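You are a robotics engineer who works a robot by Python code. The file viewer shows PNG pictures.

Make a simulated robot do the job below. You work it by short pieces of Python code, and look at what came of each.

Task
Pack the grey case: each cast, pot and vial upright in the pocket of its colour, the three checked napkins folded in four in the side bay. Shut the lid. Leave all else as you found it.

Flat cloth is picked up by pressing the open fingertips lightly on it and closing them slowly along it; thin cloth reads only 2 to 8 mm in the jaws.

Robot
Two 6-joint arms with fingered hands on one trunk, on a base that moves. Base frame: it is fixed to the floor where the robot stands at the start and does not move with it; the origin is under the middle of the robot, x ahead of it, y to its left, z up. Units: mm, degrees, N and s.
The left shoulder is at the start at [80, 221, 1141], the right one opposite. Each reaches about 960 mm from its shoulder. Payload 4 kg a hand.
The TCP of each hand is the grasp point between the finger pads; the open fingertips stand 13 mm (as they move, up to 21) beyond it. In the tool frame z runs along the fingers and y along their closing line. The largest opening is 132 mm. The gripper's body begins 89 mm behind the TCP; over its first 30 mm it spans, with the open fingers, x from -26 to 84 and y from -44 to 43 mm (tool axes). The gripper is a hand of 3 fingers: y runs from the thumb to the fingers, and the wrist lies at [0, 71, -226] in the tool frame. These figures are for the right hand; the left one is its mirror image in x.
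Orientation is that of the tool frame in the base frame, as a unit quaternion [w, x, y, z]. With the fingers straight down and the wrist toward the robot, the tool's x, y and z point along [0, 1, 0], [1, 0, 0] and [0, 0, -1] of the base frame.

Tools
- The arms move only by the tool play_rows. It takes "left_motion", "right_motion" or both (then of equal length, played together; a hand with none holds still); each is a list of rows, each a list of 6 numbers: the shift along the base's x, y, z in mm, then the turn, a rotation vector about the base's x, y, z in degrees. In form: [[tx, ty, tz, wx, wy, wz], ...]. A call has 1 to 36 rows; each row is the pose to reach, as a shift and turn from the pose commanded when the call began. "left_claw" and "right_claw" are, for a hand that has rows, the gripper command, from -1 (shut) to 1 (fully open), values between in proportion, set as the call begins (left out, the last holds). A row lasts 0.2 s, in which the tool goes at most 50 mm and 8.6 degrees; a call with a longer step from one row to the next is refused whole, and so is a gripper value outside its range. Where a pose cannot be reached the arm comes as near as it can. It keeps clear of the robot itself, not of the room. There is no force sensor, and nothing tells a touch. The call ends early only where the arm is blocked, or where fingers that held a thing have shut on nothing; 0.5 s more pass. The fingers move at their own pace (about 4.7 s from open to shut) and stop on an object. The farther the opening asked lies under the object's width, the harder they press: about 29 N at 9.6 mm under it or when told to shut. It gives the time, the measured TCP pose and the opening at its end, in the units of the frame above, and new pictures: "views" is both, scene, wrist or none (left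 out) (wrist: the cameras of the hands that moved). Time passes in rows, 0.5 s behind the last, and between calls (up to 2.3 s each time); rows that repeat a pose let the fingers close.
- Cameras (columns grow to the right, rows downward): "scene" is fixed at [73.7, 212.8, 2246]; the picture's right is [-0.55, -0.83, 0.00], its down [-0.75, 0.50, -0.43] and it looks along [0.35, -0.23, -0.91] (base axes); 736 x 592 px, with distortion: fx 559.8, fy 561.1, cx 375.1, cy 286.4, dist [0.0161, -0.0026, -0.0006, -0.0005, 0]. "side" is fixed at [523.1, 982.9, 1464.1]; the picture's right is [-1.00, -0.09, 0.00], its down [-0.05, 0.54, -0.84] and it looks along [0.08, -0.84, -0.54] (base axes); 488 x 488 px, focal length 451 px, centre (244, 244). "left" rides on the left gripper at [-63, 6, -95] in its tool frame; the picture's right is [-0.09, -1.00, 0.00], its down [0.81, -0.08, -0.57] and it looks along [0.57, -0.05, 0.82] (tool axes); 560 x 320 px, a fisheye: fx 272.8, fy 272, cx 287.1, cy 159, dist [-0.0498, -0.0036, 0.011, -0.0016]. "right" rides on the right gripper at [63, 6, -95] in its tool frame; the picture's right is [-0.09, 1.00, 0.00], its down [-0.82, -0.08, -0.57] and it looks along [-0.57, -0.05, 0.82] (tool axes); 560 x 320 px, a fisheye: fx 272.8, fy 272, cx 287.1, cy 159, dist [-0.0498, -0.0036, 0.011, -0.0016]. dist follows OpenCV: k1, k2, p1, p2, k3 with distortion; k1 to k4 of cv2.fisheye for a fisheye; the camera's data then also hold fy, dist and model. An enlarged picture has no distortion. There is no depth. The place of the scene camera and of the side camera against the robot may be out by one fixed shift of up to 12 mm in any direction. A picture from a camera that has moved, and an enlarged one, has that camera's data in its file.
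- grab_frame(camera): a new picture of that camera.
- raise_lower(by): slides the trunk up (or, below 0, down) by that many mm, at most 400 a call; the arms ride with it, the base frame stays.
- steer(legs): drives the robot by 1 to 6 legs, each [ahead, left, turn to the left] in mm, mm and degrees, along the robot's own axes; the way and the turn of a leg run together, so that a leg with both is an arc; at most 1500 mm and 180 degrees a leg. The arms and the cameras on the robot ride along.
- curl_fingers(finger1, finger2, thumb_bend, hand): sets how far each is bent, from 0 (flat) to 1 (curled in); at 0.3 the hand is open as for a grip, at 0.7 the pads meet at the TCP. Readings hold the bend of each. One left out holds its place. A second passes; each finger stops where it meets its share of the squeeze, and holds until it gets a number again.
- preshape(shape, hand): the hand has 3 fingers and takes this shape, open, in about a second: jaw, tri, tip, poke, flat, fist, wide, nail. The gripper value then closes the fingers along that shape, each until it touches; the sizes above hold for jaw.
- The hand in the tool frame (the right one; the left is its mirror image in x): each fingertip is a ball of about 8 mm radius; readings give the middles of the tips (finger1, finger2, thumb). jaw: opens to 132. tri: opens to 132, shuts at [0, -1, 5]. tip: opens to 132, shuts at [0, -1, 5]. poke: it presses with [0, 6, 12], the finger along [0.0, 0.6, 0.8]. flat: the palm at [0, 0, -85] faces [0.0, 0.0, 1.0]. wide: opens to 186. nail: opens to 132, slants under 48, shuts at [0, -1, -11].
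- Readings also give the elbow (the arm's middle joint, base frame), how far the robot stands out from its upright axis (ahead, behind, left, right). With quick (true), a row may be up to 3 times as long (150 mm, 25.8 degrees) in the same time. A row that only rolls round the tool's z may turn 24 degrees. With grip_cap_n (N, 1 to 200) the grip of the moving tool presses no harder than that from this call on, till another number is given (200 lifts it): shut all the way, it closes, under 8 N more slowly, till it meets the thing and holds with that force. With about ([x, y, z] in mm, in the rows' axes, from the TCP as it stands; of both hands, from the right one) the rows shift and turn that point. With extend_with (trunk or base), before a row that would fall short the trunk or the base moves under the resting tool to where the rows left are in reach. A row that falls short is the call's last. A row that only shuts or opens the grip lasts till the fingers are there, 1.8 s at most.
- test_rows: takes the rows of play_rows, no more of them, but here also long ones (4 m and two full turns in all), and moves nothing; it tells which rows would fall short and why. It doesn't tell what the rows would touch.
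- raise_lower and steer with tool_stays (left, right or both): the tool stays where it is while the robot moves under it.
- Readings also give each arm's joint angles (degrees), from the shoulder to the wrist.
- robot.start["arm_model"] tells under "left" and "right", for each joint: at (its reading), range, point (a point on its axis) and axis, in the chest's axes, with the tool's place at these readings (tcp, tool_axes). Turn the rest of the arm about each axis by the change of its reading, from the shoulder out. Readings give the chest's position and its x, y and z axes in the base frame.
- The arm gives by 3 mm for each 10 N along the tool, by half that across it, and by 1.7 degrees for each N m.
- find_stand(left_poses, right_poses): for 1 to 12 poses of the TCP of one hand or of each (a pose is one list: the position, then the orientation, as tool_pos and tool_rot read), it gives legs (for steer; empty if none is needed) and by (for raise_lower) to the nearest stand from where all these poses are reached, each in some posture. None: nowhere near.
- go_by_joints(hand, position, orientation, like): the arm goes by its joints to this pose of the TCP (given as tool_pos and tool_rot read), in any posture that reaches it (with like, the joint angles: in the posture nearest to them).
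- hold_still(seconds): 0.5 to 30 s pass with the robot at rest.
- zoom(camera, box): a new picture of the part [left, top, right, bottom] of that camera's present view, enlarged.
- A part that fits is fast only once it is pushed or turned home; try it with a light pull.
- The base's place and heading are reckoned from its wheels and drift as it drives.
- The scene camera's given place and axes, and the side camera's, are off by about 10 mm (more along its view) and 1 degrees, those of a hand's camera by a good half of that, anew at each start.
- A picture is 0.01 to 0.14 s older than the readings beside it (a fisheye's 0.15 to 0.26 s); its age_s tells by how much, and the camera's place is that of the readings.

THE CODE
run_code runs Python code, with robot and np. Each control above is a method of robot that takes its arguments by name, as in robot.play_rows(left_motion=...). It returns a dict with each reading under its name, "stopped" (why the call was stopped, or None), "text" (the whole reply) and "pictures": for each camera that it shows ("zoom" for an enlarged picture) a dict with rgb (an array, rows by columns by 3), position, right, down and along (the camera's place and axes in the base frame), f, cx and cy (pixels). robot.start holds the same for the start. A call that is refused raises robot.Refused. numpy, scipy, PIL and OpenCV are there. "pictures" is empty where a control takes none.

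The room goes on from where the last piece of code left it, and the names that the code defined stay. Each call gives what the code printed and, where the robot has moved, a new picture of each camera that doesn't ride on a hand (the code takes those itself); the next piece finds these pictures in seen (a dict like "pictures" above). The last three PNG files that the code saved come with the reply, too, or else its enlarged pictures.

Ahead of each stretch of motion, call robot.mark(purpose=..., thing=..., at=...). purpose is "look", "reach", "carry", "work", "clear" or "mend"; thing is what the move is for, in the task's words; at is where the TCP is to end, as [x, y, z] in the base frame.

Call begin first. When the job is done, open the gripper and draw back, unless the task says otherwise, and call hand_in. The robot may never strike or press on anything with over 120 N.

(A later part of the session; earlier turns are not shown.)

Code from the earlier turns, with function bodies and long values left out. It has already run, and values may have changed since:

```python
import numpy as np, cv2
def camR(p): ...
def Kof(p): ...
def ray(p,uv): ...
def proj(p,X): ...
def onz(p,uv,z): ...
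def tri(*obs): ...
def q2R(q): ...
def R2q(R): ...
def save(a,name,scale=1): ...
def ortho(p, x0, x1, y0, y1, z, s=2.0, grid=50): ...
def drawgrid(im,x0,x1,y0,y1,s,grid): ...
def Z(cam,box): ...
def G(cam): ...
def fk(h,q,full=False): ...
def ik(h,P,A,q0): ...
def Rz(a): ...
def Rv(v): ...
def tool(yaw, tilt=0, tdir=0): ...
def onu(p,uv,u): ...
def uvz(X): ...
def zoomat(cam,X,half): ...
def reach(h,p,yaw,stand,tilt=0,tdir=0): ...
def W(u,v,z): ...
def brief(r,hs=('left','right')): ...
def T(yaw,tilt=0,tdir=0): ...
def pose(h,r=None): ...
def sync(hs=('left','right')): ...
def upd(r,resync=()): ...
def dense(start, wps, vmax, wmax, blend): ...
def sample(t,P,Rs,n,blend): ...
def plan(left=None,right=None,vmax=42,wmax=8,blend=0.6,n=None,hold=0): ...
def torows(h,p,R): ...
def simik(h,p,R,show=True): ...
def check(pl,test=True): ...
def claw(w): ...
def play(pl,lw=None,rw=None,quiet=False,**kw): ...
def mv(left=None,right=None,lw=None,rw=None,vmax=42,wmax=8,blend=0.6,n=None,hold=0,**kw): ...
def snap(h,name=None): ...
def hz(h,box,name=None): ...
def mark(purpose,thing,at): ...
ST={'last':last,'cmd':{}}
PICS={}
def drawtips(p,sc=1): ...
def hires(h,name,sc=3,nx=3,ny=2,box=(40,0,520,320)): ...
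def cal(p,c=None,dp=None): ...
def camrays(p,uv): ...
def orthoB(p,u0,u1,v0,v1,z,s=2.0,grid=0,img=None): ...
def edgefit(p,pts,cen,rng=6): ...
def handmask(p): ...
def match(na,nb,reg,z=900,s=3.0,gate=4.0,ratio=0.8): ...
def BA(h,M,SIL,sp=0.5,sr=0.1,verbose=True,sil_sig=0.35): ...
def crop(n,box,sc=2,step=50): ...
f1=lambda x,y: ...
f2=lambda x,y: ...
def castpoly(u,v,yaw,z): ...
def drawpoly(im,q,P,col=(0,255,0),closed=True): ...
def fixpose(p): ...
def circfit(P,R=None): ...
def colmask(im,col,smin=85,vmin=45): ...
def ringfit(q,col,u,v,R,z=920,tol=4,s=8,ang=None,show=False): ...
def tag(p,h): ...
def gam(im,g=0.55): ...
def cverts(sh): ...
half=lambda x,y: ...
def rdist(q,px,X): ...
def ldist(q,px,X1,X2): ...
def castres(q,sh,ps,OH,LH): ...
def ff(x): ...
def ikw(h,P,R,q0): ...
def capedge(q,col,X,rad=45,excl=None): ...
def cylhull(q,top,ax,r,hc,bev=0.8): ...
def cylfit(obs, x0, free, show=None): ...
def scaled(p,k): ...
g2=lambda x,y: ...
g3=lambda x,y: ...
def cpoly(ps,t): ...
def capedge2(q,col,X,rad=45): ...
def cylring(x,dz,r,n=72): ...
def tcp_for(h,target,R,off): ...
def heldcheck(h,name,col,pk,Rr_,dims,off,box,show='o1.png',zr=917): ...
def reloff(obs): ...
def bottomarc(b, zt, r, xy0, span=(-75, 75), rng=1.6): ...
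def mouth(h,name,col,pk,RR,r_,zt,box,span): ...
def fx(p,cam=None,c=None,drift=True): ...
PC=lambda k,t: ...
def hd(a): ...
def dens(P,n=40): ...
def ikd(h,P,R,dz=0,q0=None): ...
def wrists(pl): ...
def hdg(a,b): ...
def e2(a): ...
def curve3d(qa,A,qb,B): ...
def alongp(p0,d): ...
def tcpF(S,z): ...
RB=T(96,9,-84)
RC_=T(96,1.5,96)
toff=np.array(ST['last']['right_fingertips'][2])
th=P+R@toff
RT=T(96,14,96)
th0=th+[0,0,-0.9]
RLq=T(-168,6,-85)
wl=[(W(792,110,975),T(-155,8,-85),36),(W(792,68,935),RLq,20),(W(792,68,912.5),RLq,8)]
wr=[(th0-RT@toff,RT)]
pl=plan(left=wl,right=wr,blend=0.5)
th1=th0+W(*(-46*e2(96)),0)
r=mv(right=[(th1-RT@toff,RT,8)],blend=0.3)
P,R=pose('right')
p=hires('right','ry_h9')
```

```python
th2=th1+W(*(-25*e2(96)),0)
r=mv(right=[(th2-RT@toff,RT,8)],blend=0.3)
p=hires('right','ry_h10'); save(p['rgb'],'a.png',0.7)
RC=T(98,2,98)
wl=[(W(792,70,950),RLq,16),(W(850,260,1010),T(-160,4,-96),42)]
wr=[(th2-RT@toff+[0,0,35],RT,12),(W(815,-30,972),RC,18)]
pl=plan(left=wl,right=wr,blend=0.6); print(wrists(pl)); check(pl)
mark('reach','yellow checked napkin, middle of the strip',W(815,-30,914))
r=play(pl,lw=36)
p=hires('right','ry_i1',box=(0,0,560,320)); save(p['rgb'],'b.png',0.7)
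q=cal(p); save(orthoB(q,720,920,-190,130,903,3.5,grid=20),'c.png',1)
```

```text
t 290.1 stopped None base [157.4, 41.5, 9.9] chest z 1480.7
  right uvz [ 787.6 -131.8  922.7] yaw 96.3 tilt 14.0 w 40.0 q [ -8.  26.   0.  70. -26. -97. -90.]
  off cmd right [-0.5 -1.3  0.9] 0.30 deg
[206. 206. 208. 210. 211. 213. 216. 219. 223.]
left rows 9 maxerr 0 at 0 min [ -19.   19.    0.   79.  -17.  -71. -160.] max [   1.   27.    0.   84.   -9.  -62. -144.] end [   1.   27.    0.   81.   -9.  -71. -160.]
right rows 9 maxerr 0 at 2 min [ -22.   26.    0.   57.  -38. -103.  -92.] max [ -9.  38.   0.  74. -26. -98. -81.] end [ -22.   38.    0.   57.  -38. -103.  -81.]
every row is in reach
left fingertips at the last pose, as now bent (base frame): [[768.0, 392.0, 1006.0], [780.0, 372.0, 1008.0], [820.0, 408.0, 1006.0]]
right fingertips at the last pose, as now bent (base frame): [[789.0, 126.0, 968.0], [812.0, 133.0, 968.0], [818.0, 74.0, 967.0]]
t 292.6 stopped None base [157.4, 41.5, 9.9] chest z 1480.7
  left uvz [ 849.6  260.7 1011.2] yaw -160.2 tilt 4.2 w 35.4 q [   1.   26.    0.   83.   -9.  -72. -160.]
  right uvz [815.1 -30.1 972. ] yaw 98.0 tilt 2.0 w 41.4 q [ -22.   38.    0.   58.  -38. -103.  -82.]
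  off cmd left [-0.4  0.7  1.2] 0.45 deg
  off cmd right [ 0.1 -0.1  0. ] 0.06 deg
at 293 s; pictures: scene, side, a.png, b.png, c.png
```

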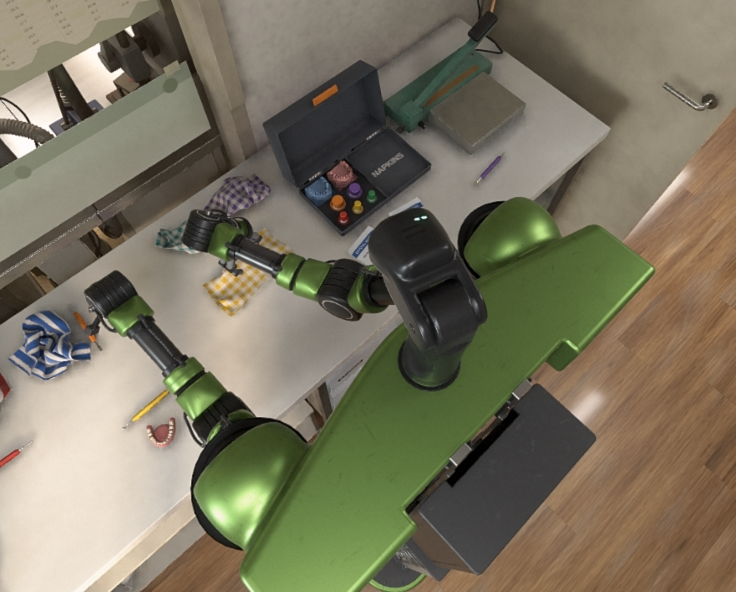

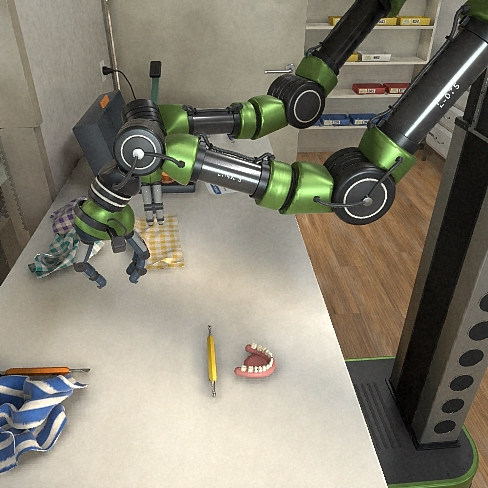

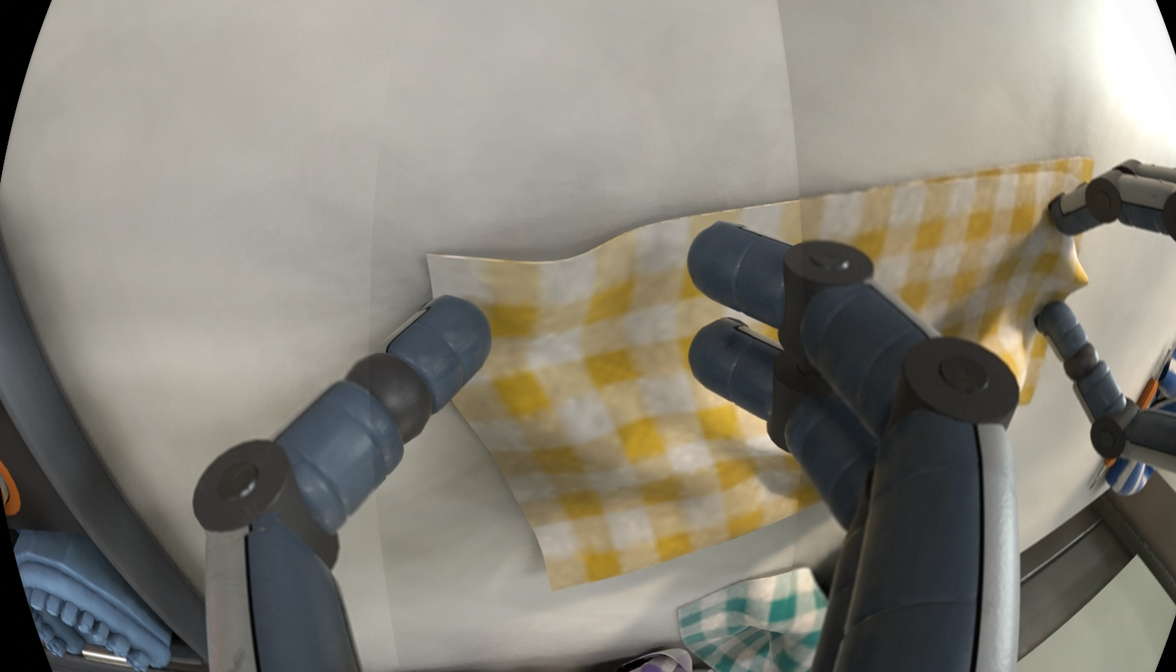

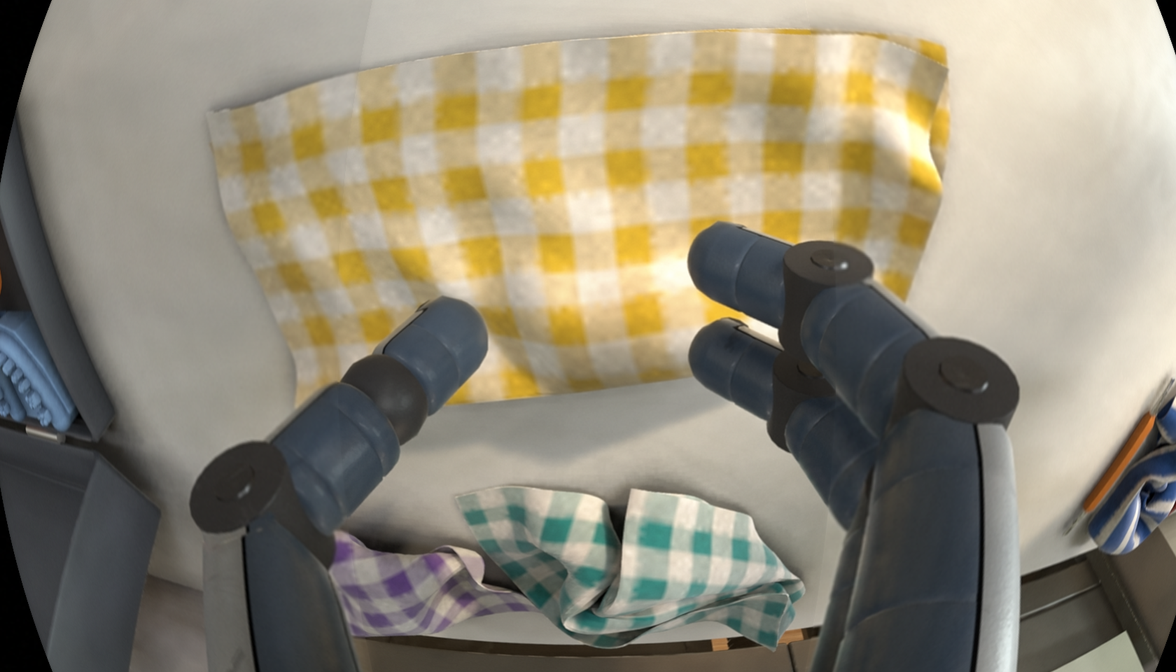

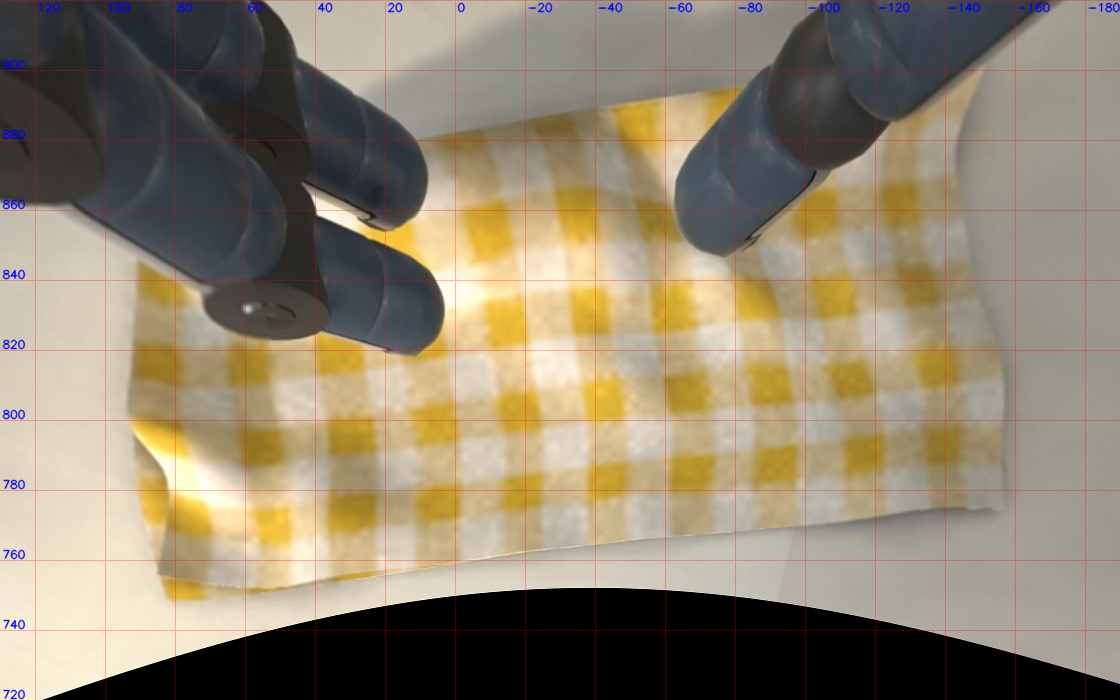

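```python
RC=T(97,1.2,97); PC=np.array([821,-29.5])
r=mv(right=[(W(*PC,940),RC,7),(W(*PC,922),RC,9),(W(*PC,913),RC,6)],rw=74,blend=0.4)
P,R=pose('right'); print([np.round(uvz(P+R@np.array(t)),1).tolist() for t in r['right_fingertips']])
mark('work','yellow checked napkin, second fold',W(*PC,913))
r=mv(right=[(W(*PC,913),RC)],rw=0,n=1,hold=11,grip_cap_n=7)
print(r['right_fingertips'])
p=hires('right','ry_i2'); save(p['rgb'],'b.png',0.8)
z=Z('side',[110,195,210,295]); save(z['rgb'],'c.png',1.5)
```

```text
t 294.8 stopped None base [157.4, 41.5, 9.9] chest z 1480.8
  right uvz [821.4 -29.3 914.8] yaw 97.1 tilt 1.0 w 73.0 q [-22.  41.   0.  41. -37. -94. -73.]
  off cmd right [0.4 0.2 1.8] 0.25 deg
[[804.0, 14.3, 909.9], [827.6, 17.2, 910.7], [827.1, -75.5, 910.9]]
t 300.6 stopped None base [157.4, 41.5, 9.9] chest z 1480.7
  right uvz [822.1 -29.2 915.3] yaw 97.1 tilt 1.3 w 0.0 q [-22.  41.   0.  42. -37. -94. -73.]
  off cmd right [1.1 0.3 2.3] 0.21 deg
[[11.7, 5.1, 4.6], [-11.4, 2.8, 5.6], [0.0, -12.1, 3.8]]
at 301 s; pictures: scene, side, b.png, c.png
```

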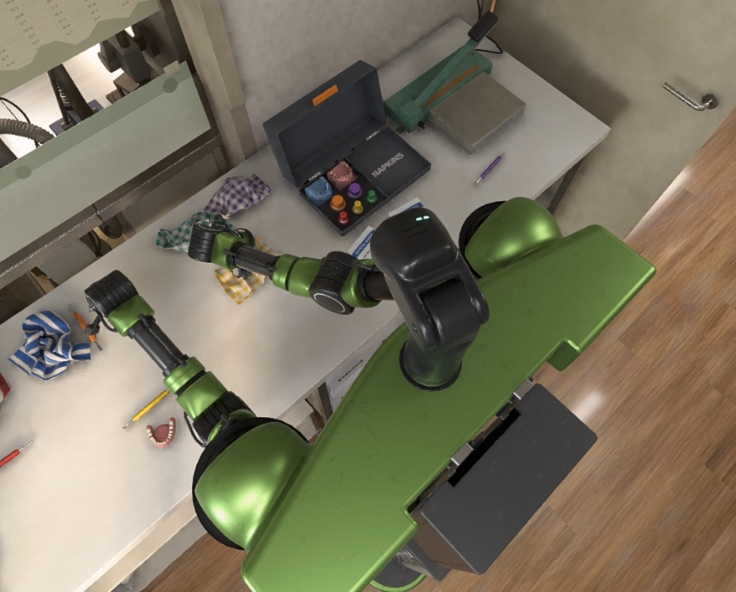

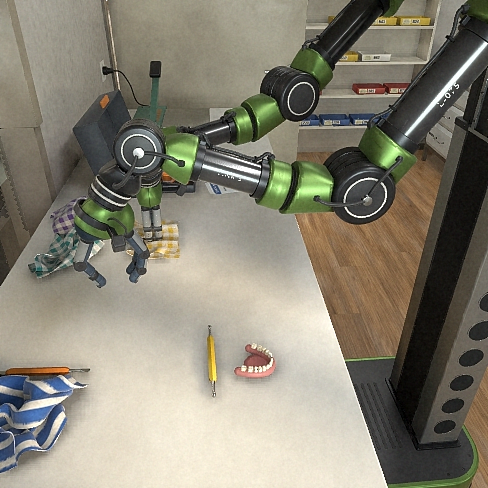

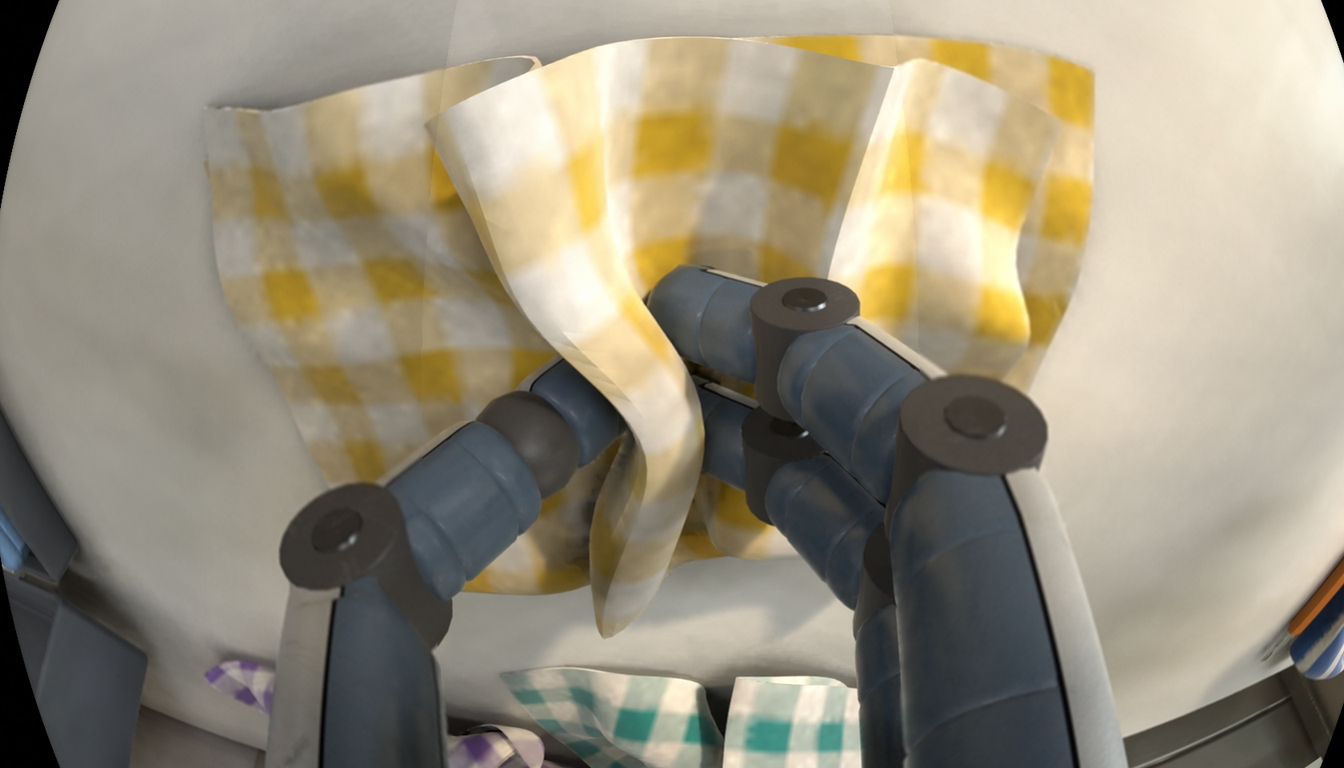

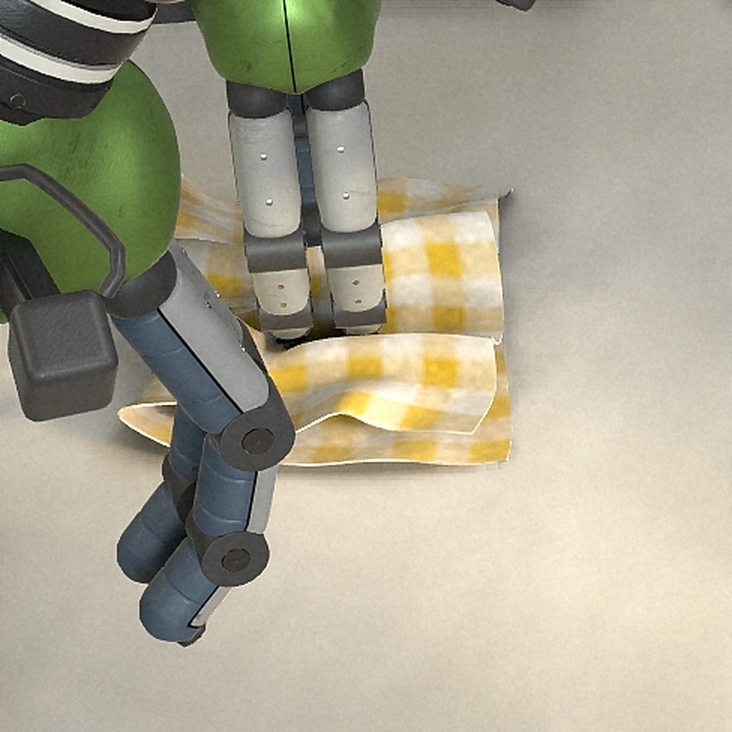

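```python
wr=[(W(821,-30,935),RC,12),(W(821,-36,975),T(98,8,92),16)]
r=mv(right=wr,rw=0,grip_cap_n=14,blend=0.5)
print(r['right_fingertips'])
p=hires('right','ry_i3'); save(p['rgb'],'b.png',0.8)
z=Z('side',[110,185,210,285]); save(z['rgb'],'c.png',1.5)
```

```text
t 302.1 stopped None base [157.4, 41.5, 9.9] chest z 1480.7
  right uvz [820.8 -36.2 974.9] yaw 98.0 tilt 7.7 w 0.0 q [ -20.   36.    0.   61.  -32. -102.  -84.]
  off cmd right [-0.2 -0.2 -0.1] 0.32 deg
[[11.6, 3.5, 4.5], [-13.0, 1.9, 4.7], [0.8, -10.2, 3.0]]
at 302 s; pictures: scene, side, b.png, c.png
```

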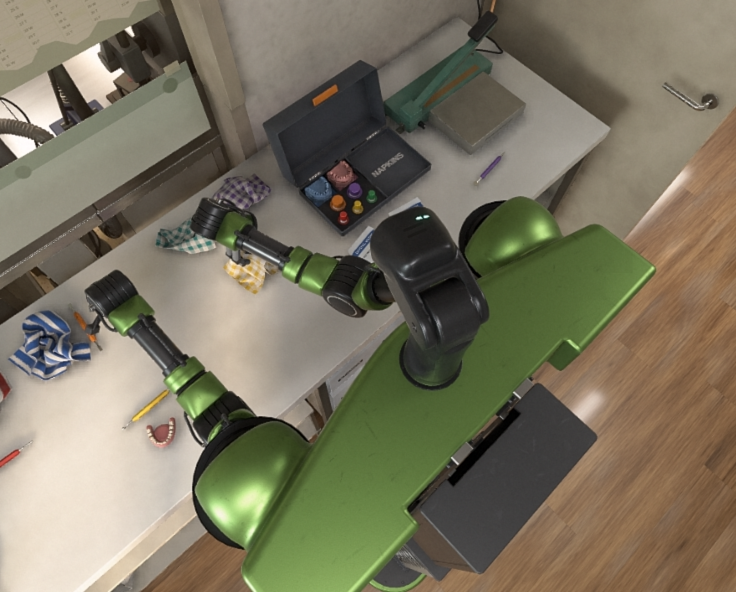

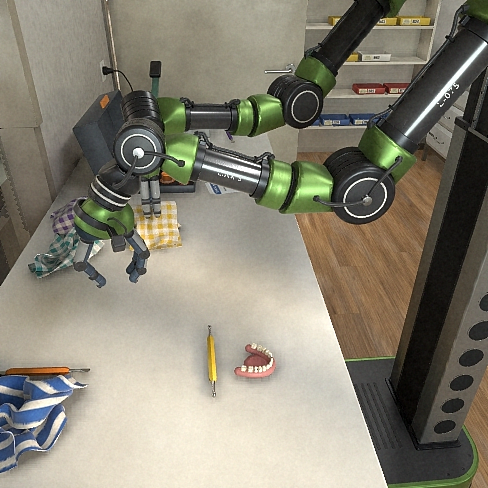

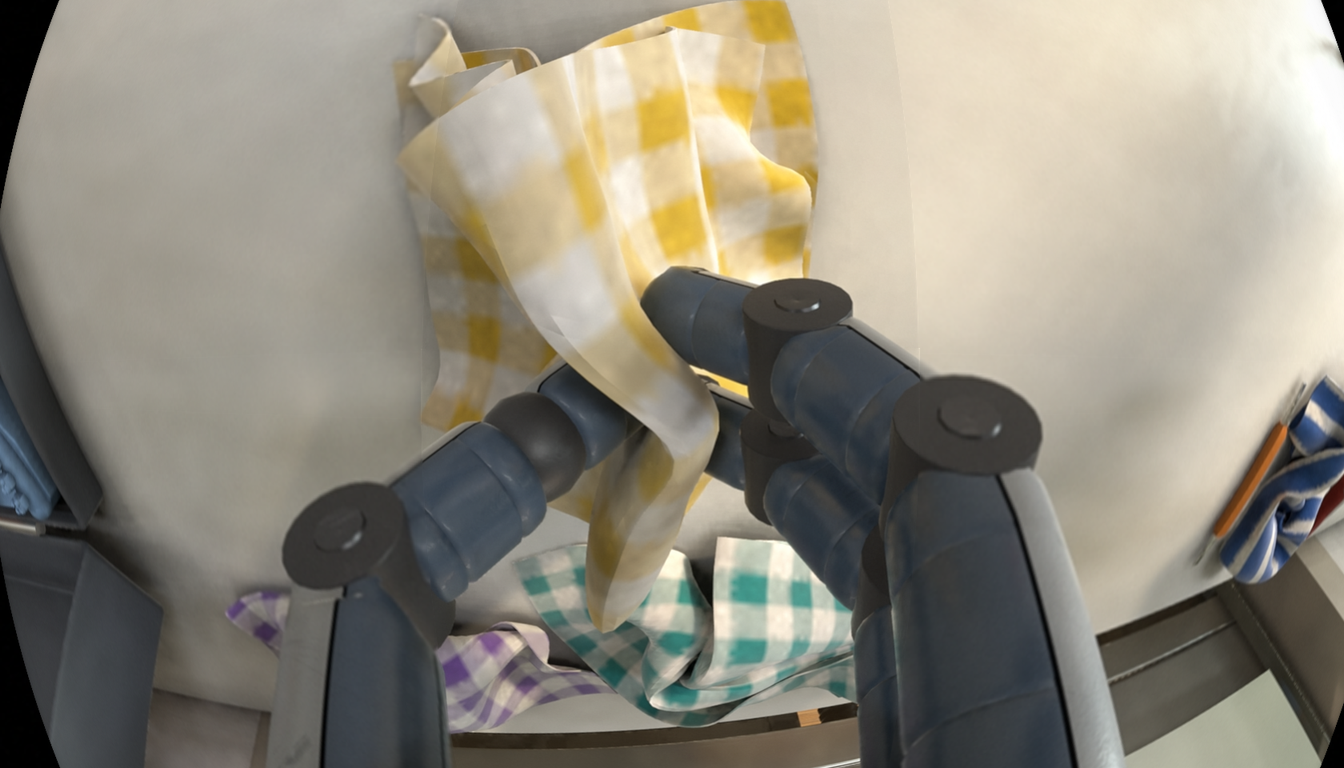

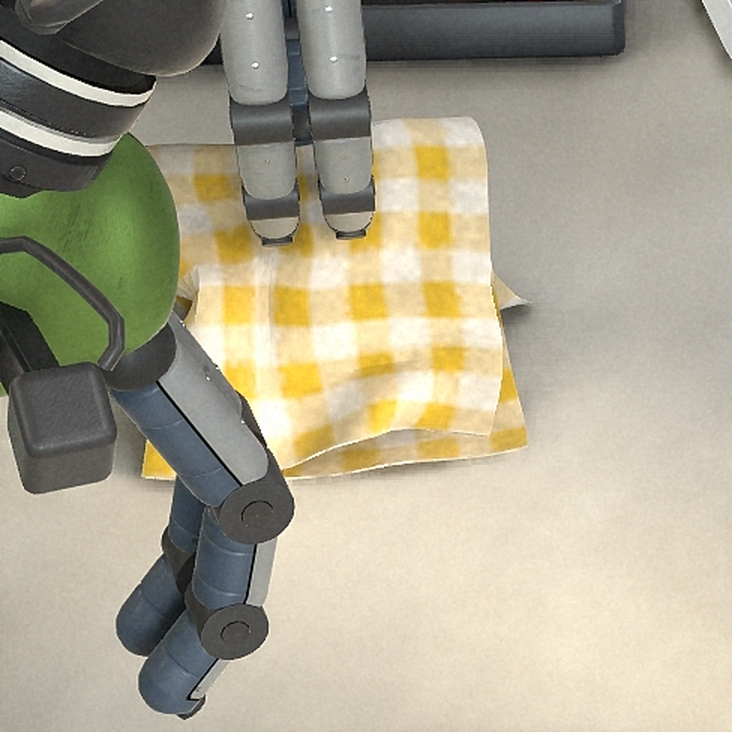

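```python
wr=[(W(820,-42,1020),T(99,18,90),18),(W(815,-130,1050),T(100,32,88),26)]
pl=plan(right=wr,blend=0.6); o=simik('right',*pl['right']); print(np.round(o[:,5]))
mark('carry','yellow checked napkin',W(815,-580,940))
r=play(pl)
p=hires('right','ry_i4'); save(p['rgb'],'b.png',0.8)
z=Z('side',[110,145,210,245]); save(z['rgb'],'c.png',1.5)
zc=Z('scene',[230,195,320,275]); save(zc['rgb'],'a.png',1.1)
```

```text
right rows 7 maxerr 0 at 1 min [ -18.   30.    0.   66.  -29. -106.  -99.] max [  -1.   36.    0.   84.   -8. -103.  -86.] end [  -1.   30.    0.   84.   -8. -106.  -99.]
[-103. -105. -106. -106. -106. -106. -106.]
t 304.3 stopped None base [157.4, 41.5, 9.9] chest z 1480.7
  right uvz [ 814.6 -130.8 1050.3] yaw 102.0 tilt 31.9 w 0.0 q [  -1.   30.    0.   85.   -8. -107.  -99.]
  off cmd right [-0.4 -0.8  0.3] 0.13 deg
at 305 s; pictures: scene, side, b.png, c.png, a.png
```

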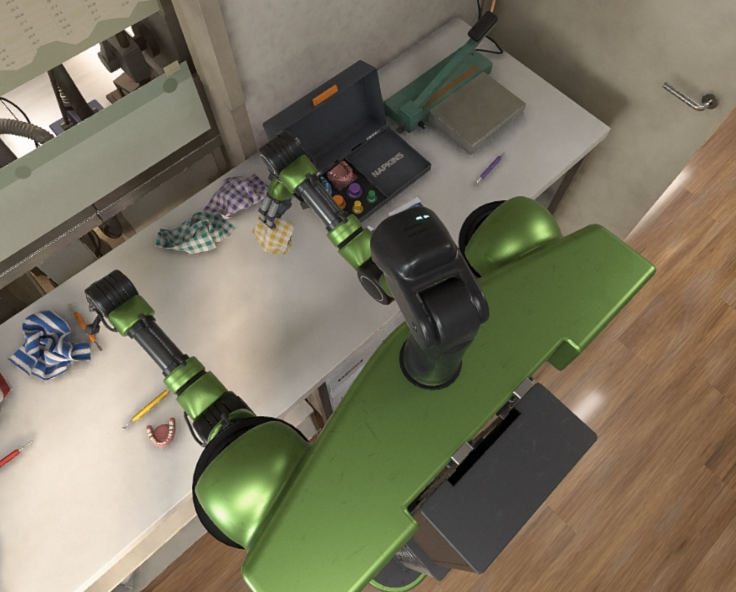

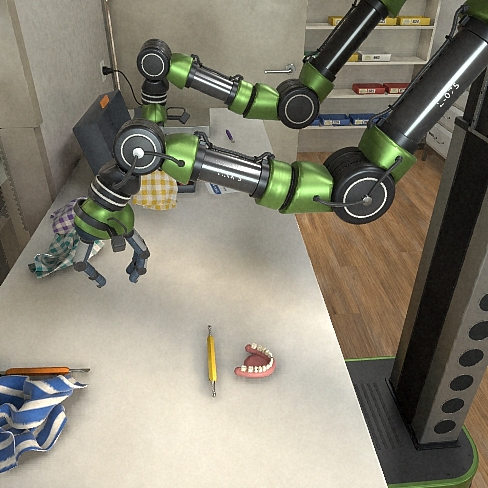

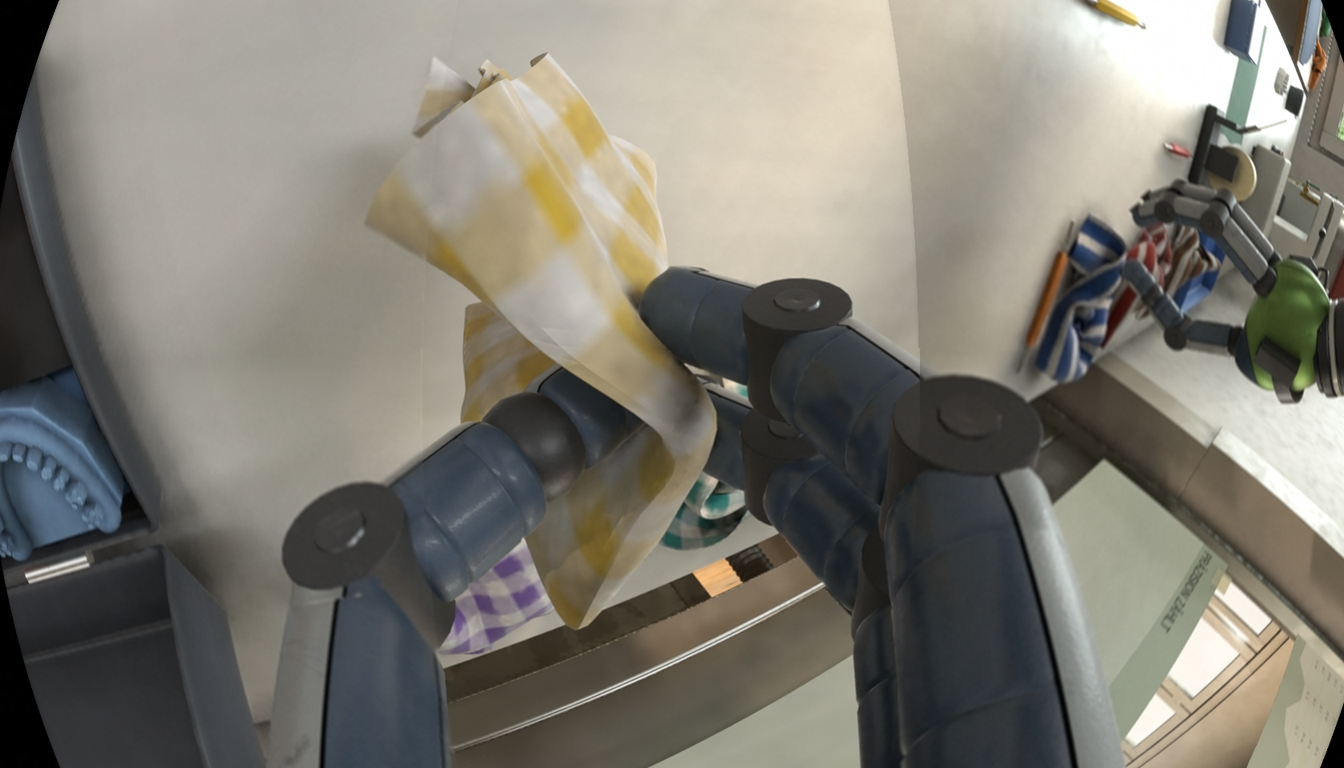

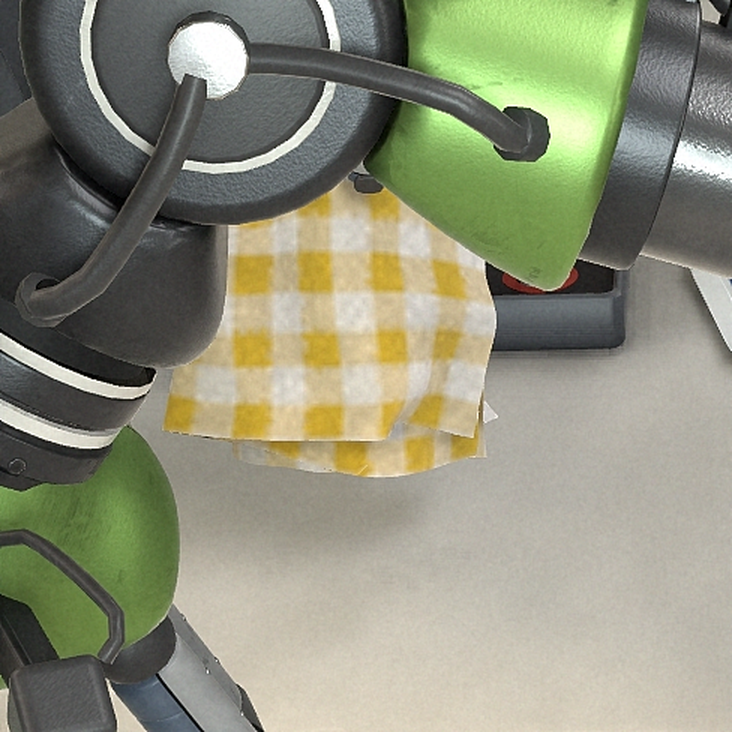

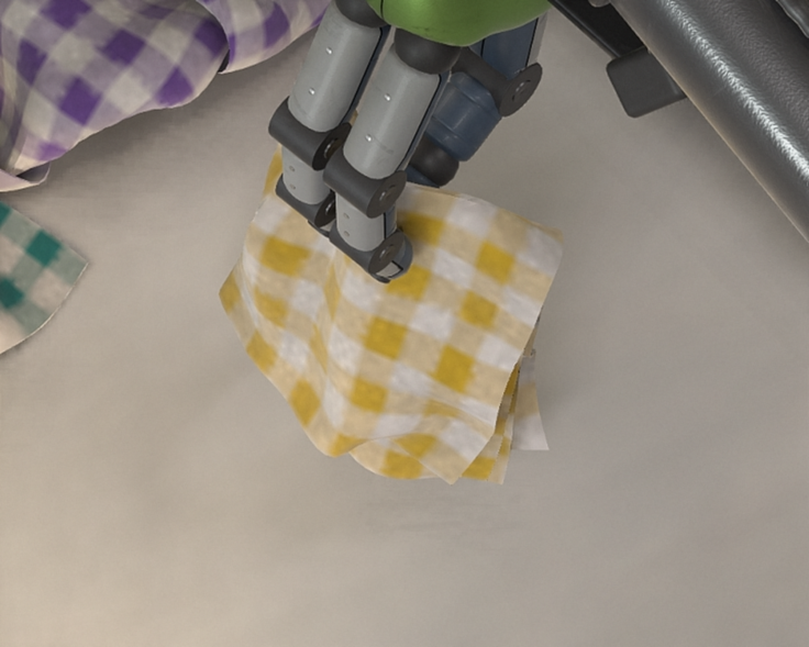

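```python
qr=cal(PICS['ry_i4']); qs=fx(z,'side'); qc=fx(zc,'scene'); P,R=pose('right')
def show(nm,*obs):
    X,e=tri(*obs); print(nm,np.round(uvz(X)),'rel',np.round(uvz(X)-uvz(P)),np.round(e,1)); return X
show('near corner outer',(qc,np.array((454,483))/1.1),(qr,np.array((548,53))/0.8),(qs,np.array((475,437))/1.5))
show('white corner',(qc,np.array((549,449))/1.1),(qr,np.array((433,57))/0.8),(qs,np.array((498,418))/1.5))
show('spine near',(qc,np.array((562,235))/1.1),(qr,np.array((366,222))/0.8))
show('far corner outer',(qc,np.array((219,290))/1.1),(qs,np.array((164,430))/1.5))
show('inner near corner',(qc,np.array((502,485))/1.1),(qs,np.array((487,457))/1.5))
for zz in (945,960,975): print('far lead',np.round(uvz(onz(qr,np.array((467,305))/0.8,zz))-uvz(P)))
for zz in (1050,1060,1070): print('spine far',np.round(uvz(onz(qr,np.array((580,628))/0.8,zz))-uvz(P)))
```

```text
near corner outer [ 773. -116.  952.] rel [-42.  15. -98.] [1.4 2.1 1.2]
white corner [ 768. -148.  942.] rel [ -46.  -17. -108.] [1.7 1.7 0.6]
spine near [ 779. -176. 1034.] rel [-35. -45. -17.] [2.3 2.3]
far corner outer [ 875. -103.  965.] rel [ 60.  28. -86.] [0. 0.]
inner near corner [ 772. -132.  935.] rel [ -43.   -1. -115.] [0.1 0.1]
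far lead [  34.  -11. -105.]
far lead [ 26. -14. -90.]
far lead [ 17. -17. -75.]
spine far [ 62. -20.  -0.]
spine far [ 45. -24.  10.]
spine far [ 28. -28.  20.]
at 305 s; pictures: none, as the robot has not moved
```

```python
RB0=T(92,32,90)
wr=[(W(814,-260,1095),T(98,32,89),36),(W(812,-484,1122),RB0,36)]
pl=plan(right=wr,blend=0.8); check(pl)
for nm,P,R in [('b0',W(812,-484,1022),RB0),('b1',W(812,-540,995),RB0),('b2',W(812,-568,955),RB0),('b3',W(812,-572,938),T(91,30,90))]:
    q,e=ikd('right',P,R,-100); print('  ',nm,int(e),np.round(q))
```

```text
right rows 11 maxerr 0 at 10 min [   3.   31.    0.   57.   -8. -111. -125.] max [  32.   52.    0.   85.   -6. -103. -102.] end [  32.   52.    0.   57.   -6. -103. -125.]
every row is in reach
right fingertips at the last pose, as now bent (base frame): [[867.0, -342.0, 1120.0], [891.0, -339.0, 1120.0], [881.0, -353.0, 1115.0]]
   b0 0 [  32.   52.    0.   57.   -6. -103. -125.]
   b1 0 [  36.   59.    0.   38.   -6.  -91. -127.]
   b2 6 [  38.   69.    0.   12.   -6.  -74. -127.]
   b3 8 [  37.   67.    0.   12.   -8.  -72. -125.]
at 305 s; pictures: scene, side
```

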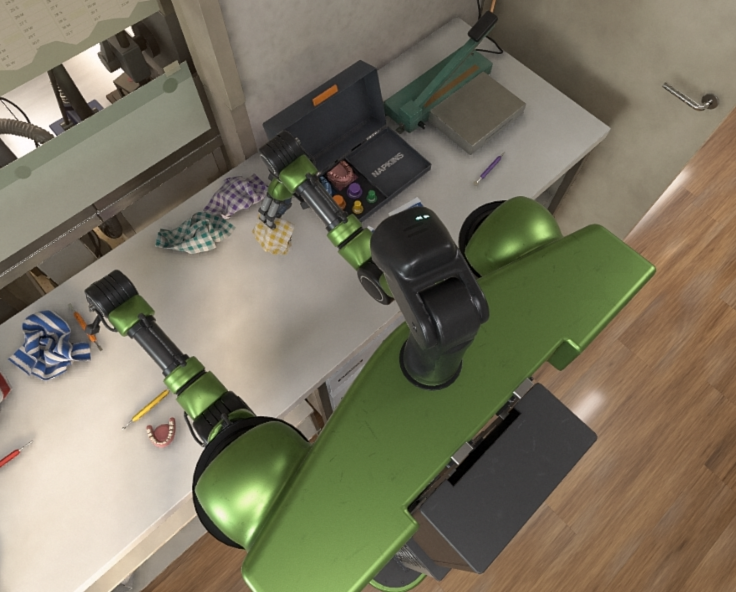

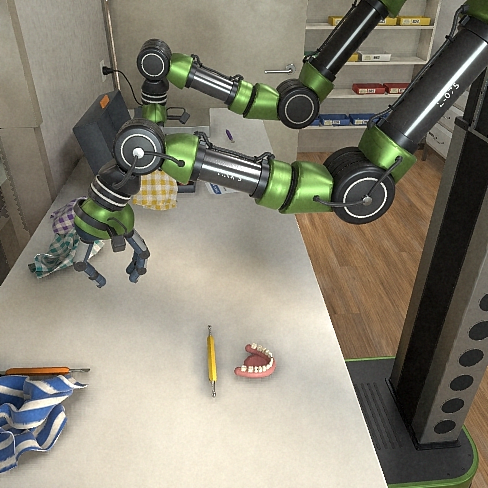

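```python
RB0=T(92,32,84)
wr=[(W(812,-270,1110),T(99,32,84),38),(W(806,-486,1166),RB0,38)]
pl=plan(right=wr,blend=0.8); o=simik('right',*pl['right']); print(np.round(o[:,5]))
for nm,P,R in [('b0',W(806,-486,1026),RB0),('b1',W(806,-540,995),RB0),('b2',W(806,-568,955),RB0),('b3',W(806,-572,938),T(91,30,86))]:
    q,e=ikd('right',P,R,-140); print('  ',nm,int(e),np.round(q))
if o[:,7].max()<1:
    r=play(pl)
    r=robot.raise_lower(by=-140,tool_stays='left'); upd(r,resync=('left','right')); brief(r)
    p=hires('right','ry_j1'); save(p['rgb'],'b.png',0.8)
    zc=Z('scene',[330,105,440,205]); save(zc['rgb'],'a.png',1.1)
    z=Z('side',[120,100,220,200]); save(z['rgb'],'c.png',1.5)
```

```text
right rows 10 maxerr 0 at 9 min [   3.   30.    0.   65.   -8. -112. -125.] max [  33.   51.    0.   88.   -5. -108. -103.] end [  33.   51.    0.   65.   -5. -108. -125.]
[-108. -109. -110. -111. -112. -112. -112. -111. -110. -108.]
   b0 0 [  33.   51.    0.   65.   -5. -108. -125.]
   b1 0 [  37.   56.    0.   51.   -4.  -98. -128.]
   b2 0 [  39.   59.    0.   37.   -4.  -88. -129.]
   b3 0 [  38.   61.    0.   32.   -6.  -85. -128.]
t 307.3 stopped None base [157.4, 41.5, 9.9] chest z 1480.7
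  right uvz [ 806.2 -487.9 1165.6] yaw 93.4 tilt 31.9 w 0.0 q [  33.   51.    0.   66.   -5. -109. -125.]
  off cmd right [ 0.2 -1.9 -0.4] 0.11 deg
t 310.1 stopped None base [157.4, 41.5, 9.9] chest z 1341.2
  left uvz [ 850.4  258.9 1012.1] yaw -160.2 tilt 4.0 w 35.4 q [   1.   35.    0.   94.   -8.  -91. -163.]
  right uvz [ 806.2 -488.2 1026.4] yaw 93.3 tilt 31.9 w 0.0 q [  33.   51.    0.   66.   -5. -109. -125.]
at 310 s; pictures: scene, side, b.png, a.png, c.png
```

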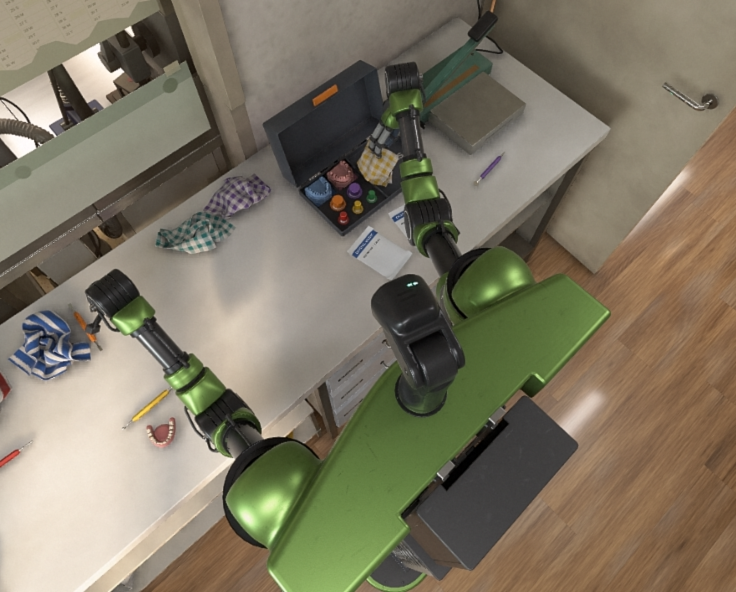

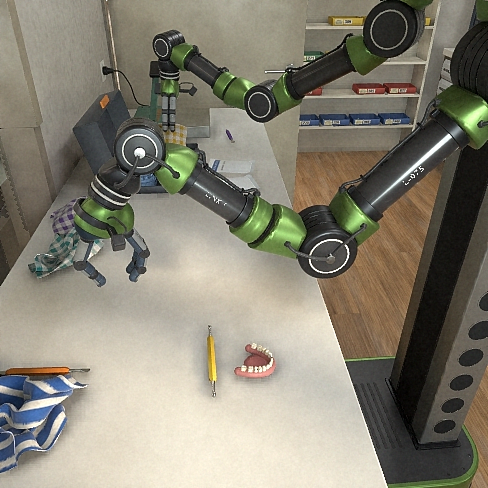

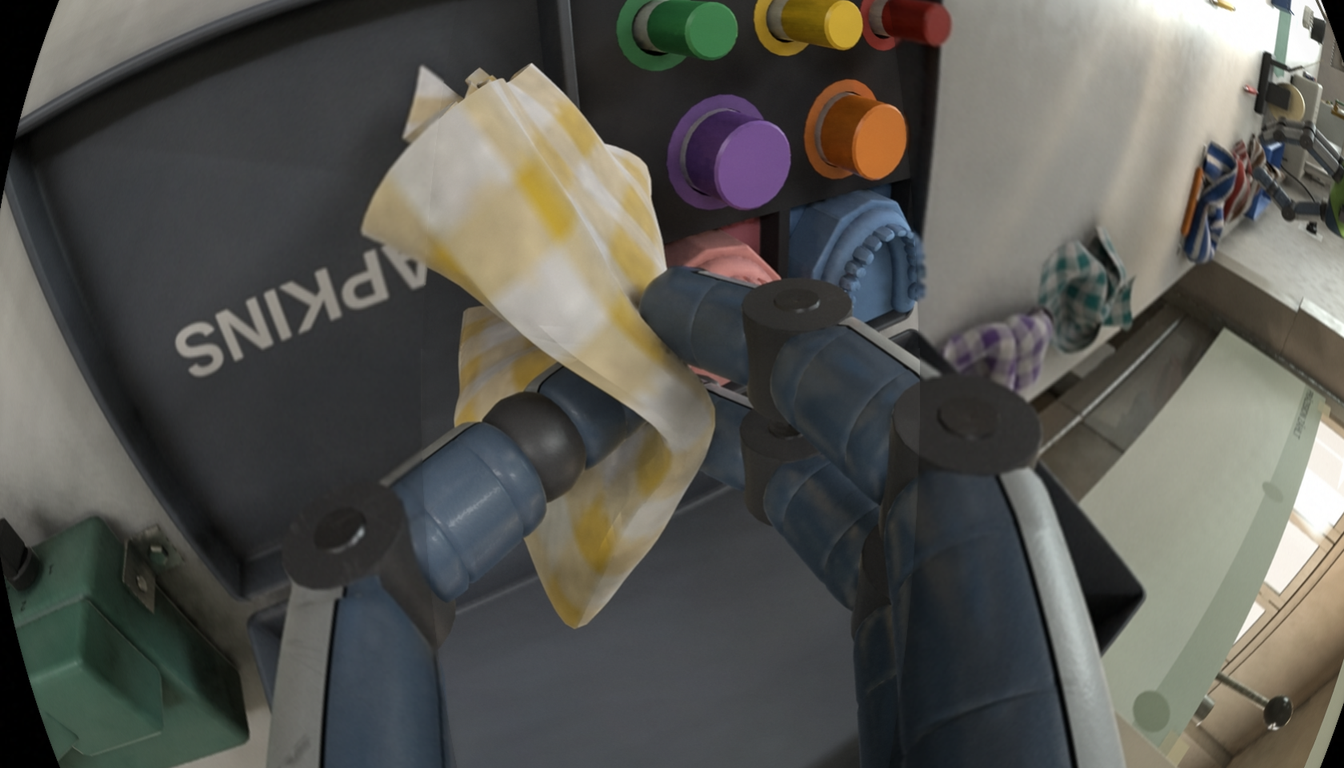

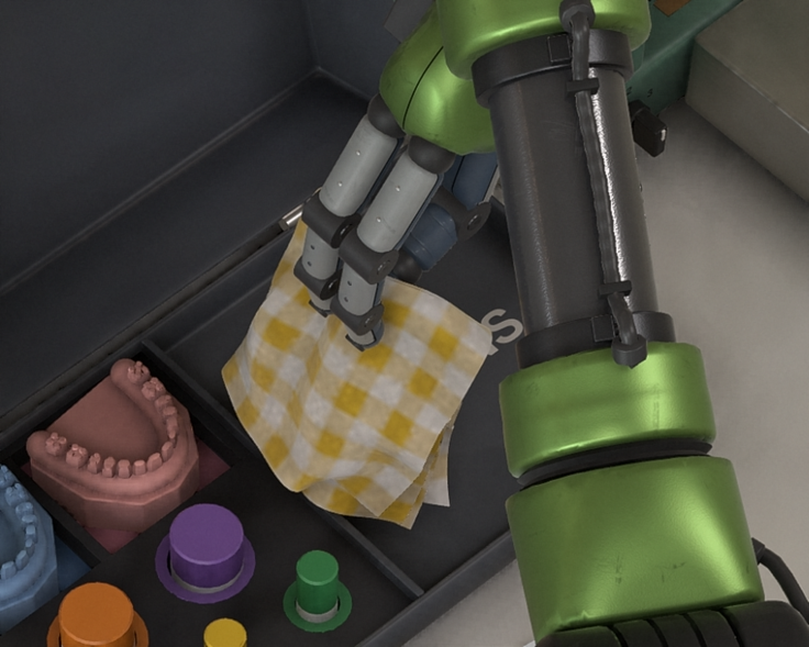

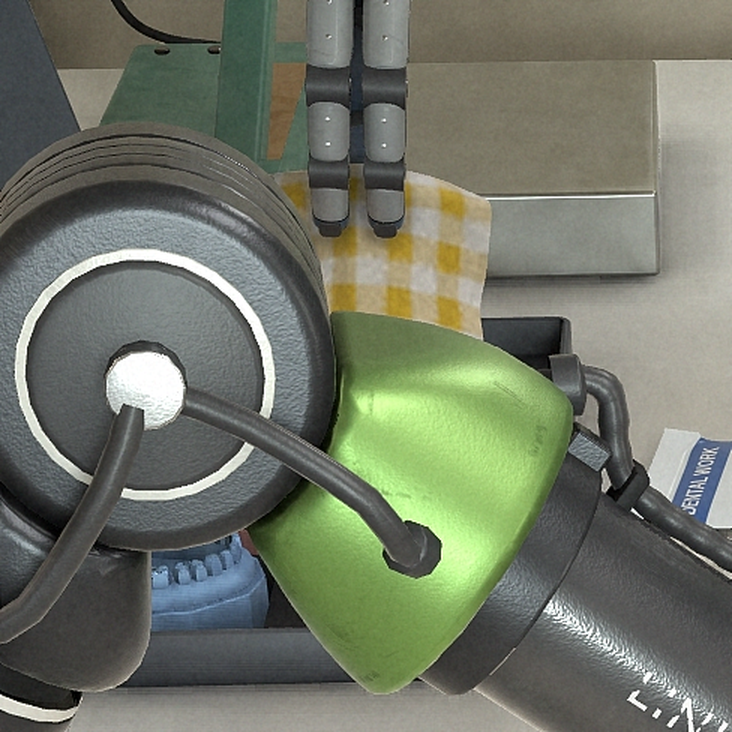

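```python
RB1=T(91,38,86)
wr=[(W(807,-504,1014),T(92,35,85),14),(W(809,-552,994),RB1,18),(W(810,-574,962),RB1,12)]
pl=plan(right=wr,blend=0.6); check(pl)
r=play(pl)
p=hires('right','ry_j2'); save(p['rgb'],'b.png',0.8)
zc=Z('scene',[335,105,445,205]); save(zc['rgb'],'a.png',1.2)
```

```text
right rows 8 maxerr 5 at 7 min [  34.   53.    0.   12.   -3. -106. -129.] max [  40.   72.    0.   61.    0.  -79. -125.] end [  40.   72.    0.   12.    0.  -79. -129.]
right hand would fall short: row 7, 8 (row 7: the arm is stretched; short by 3.0 mm and 0.0 degrees; the last pose is in reach with the trunk moved by -50.0 mm; with extend_with the robot looks for a place from which the rows are in reach)
right fingertips at the last pose, as now bent (base frame): [[879.0, -429.0, 960.0], [903.0, -426.0, 960.0], [893.0, -439.0, 954.0]]
t 312.2 stopped None base [157.4, 41.5, 9.9] chest z 1340.1
  right uvz [ 810.9 -567.4  973.1] yaw 92.6 tilt 37.9 w 0.0 q [  40.   74.    0.   11.    0.  -80. -129.]
  off cmd right [ 0.9  6.6 11.1] 0.39 deg
at 312 s; pictures: scene, side, b.png, a.png
```

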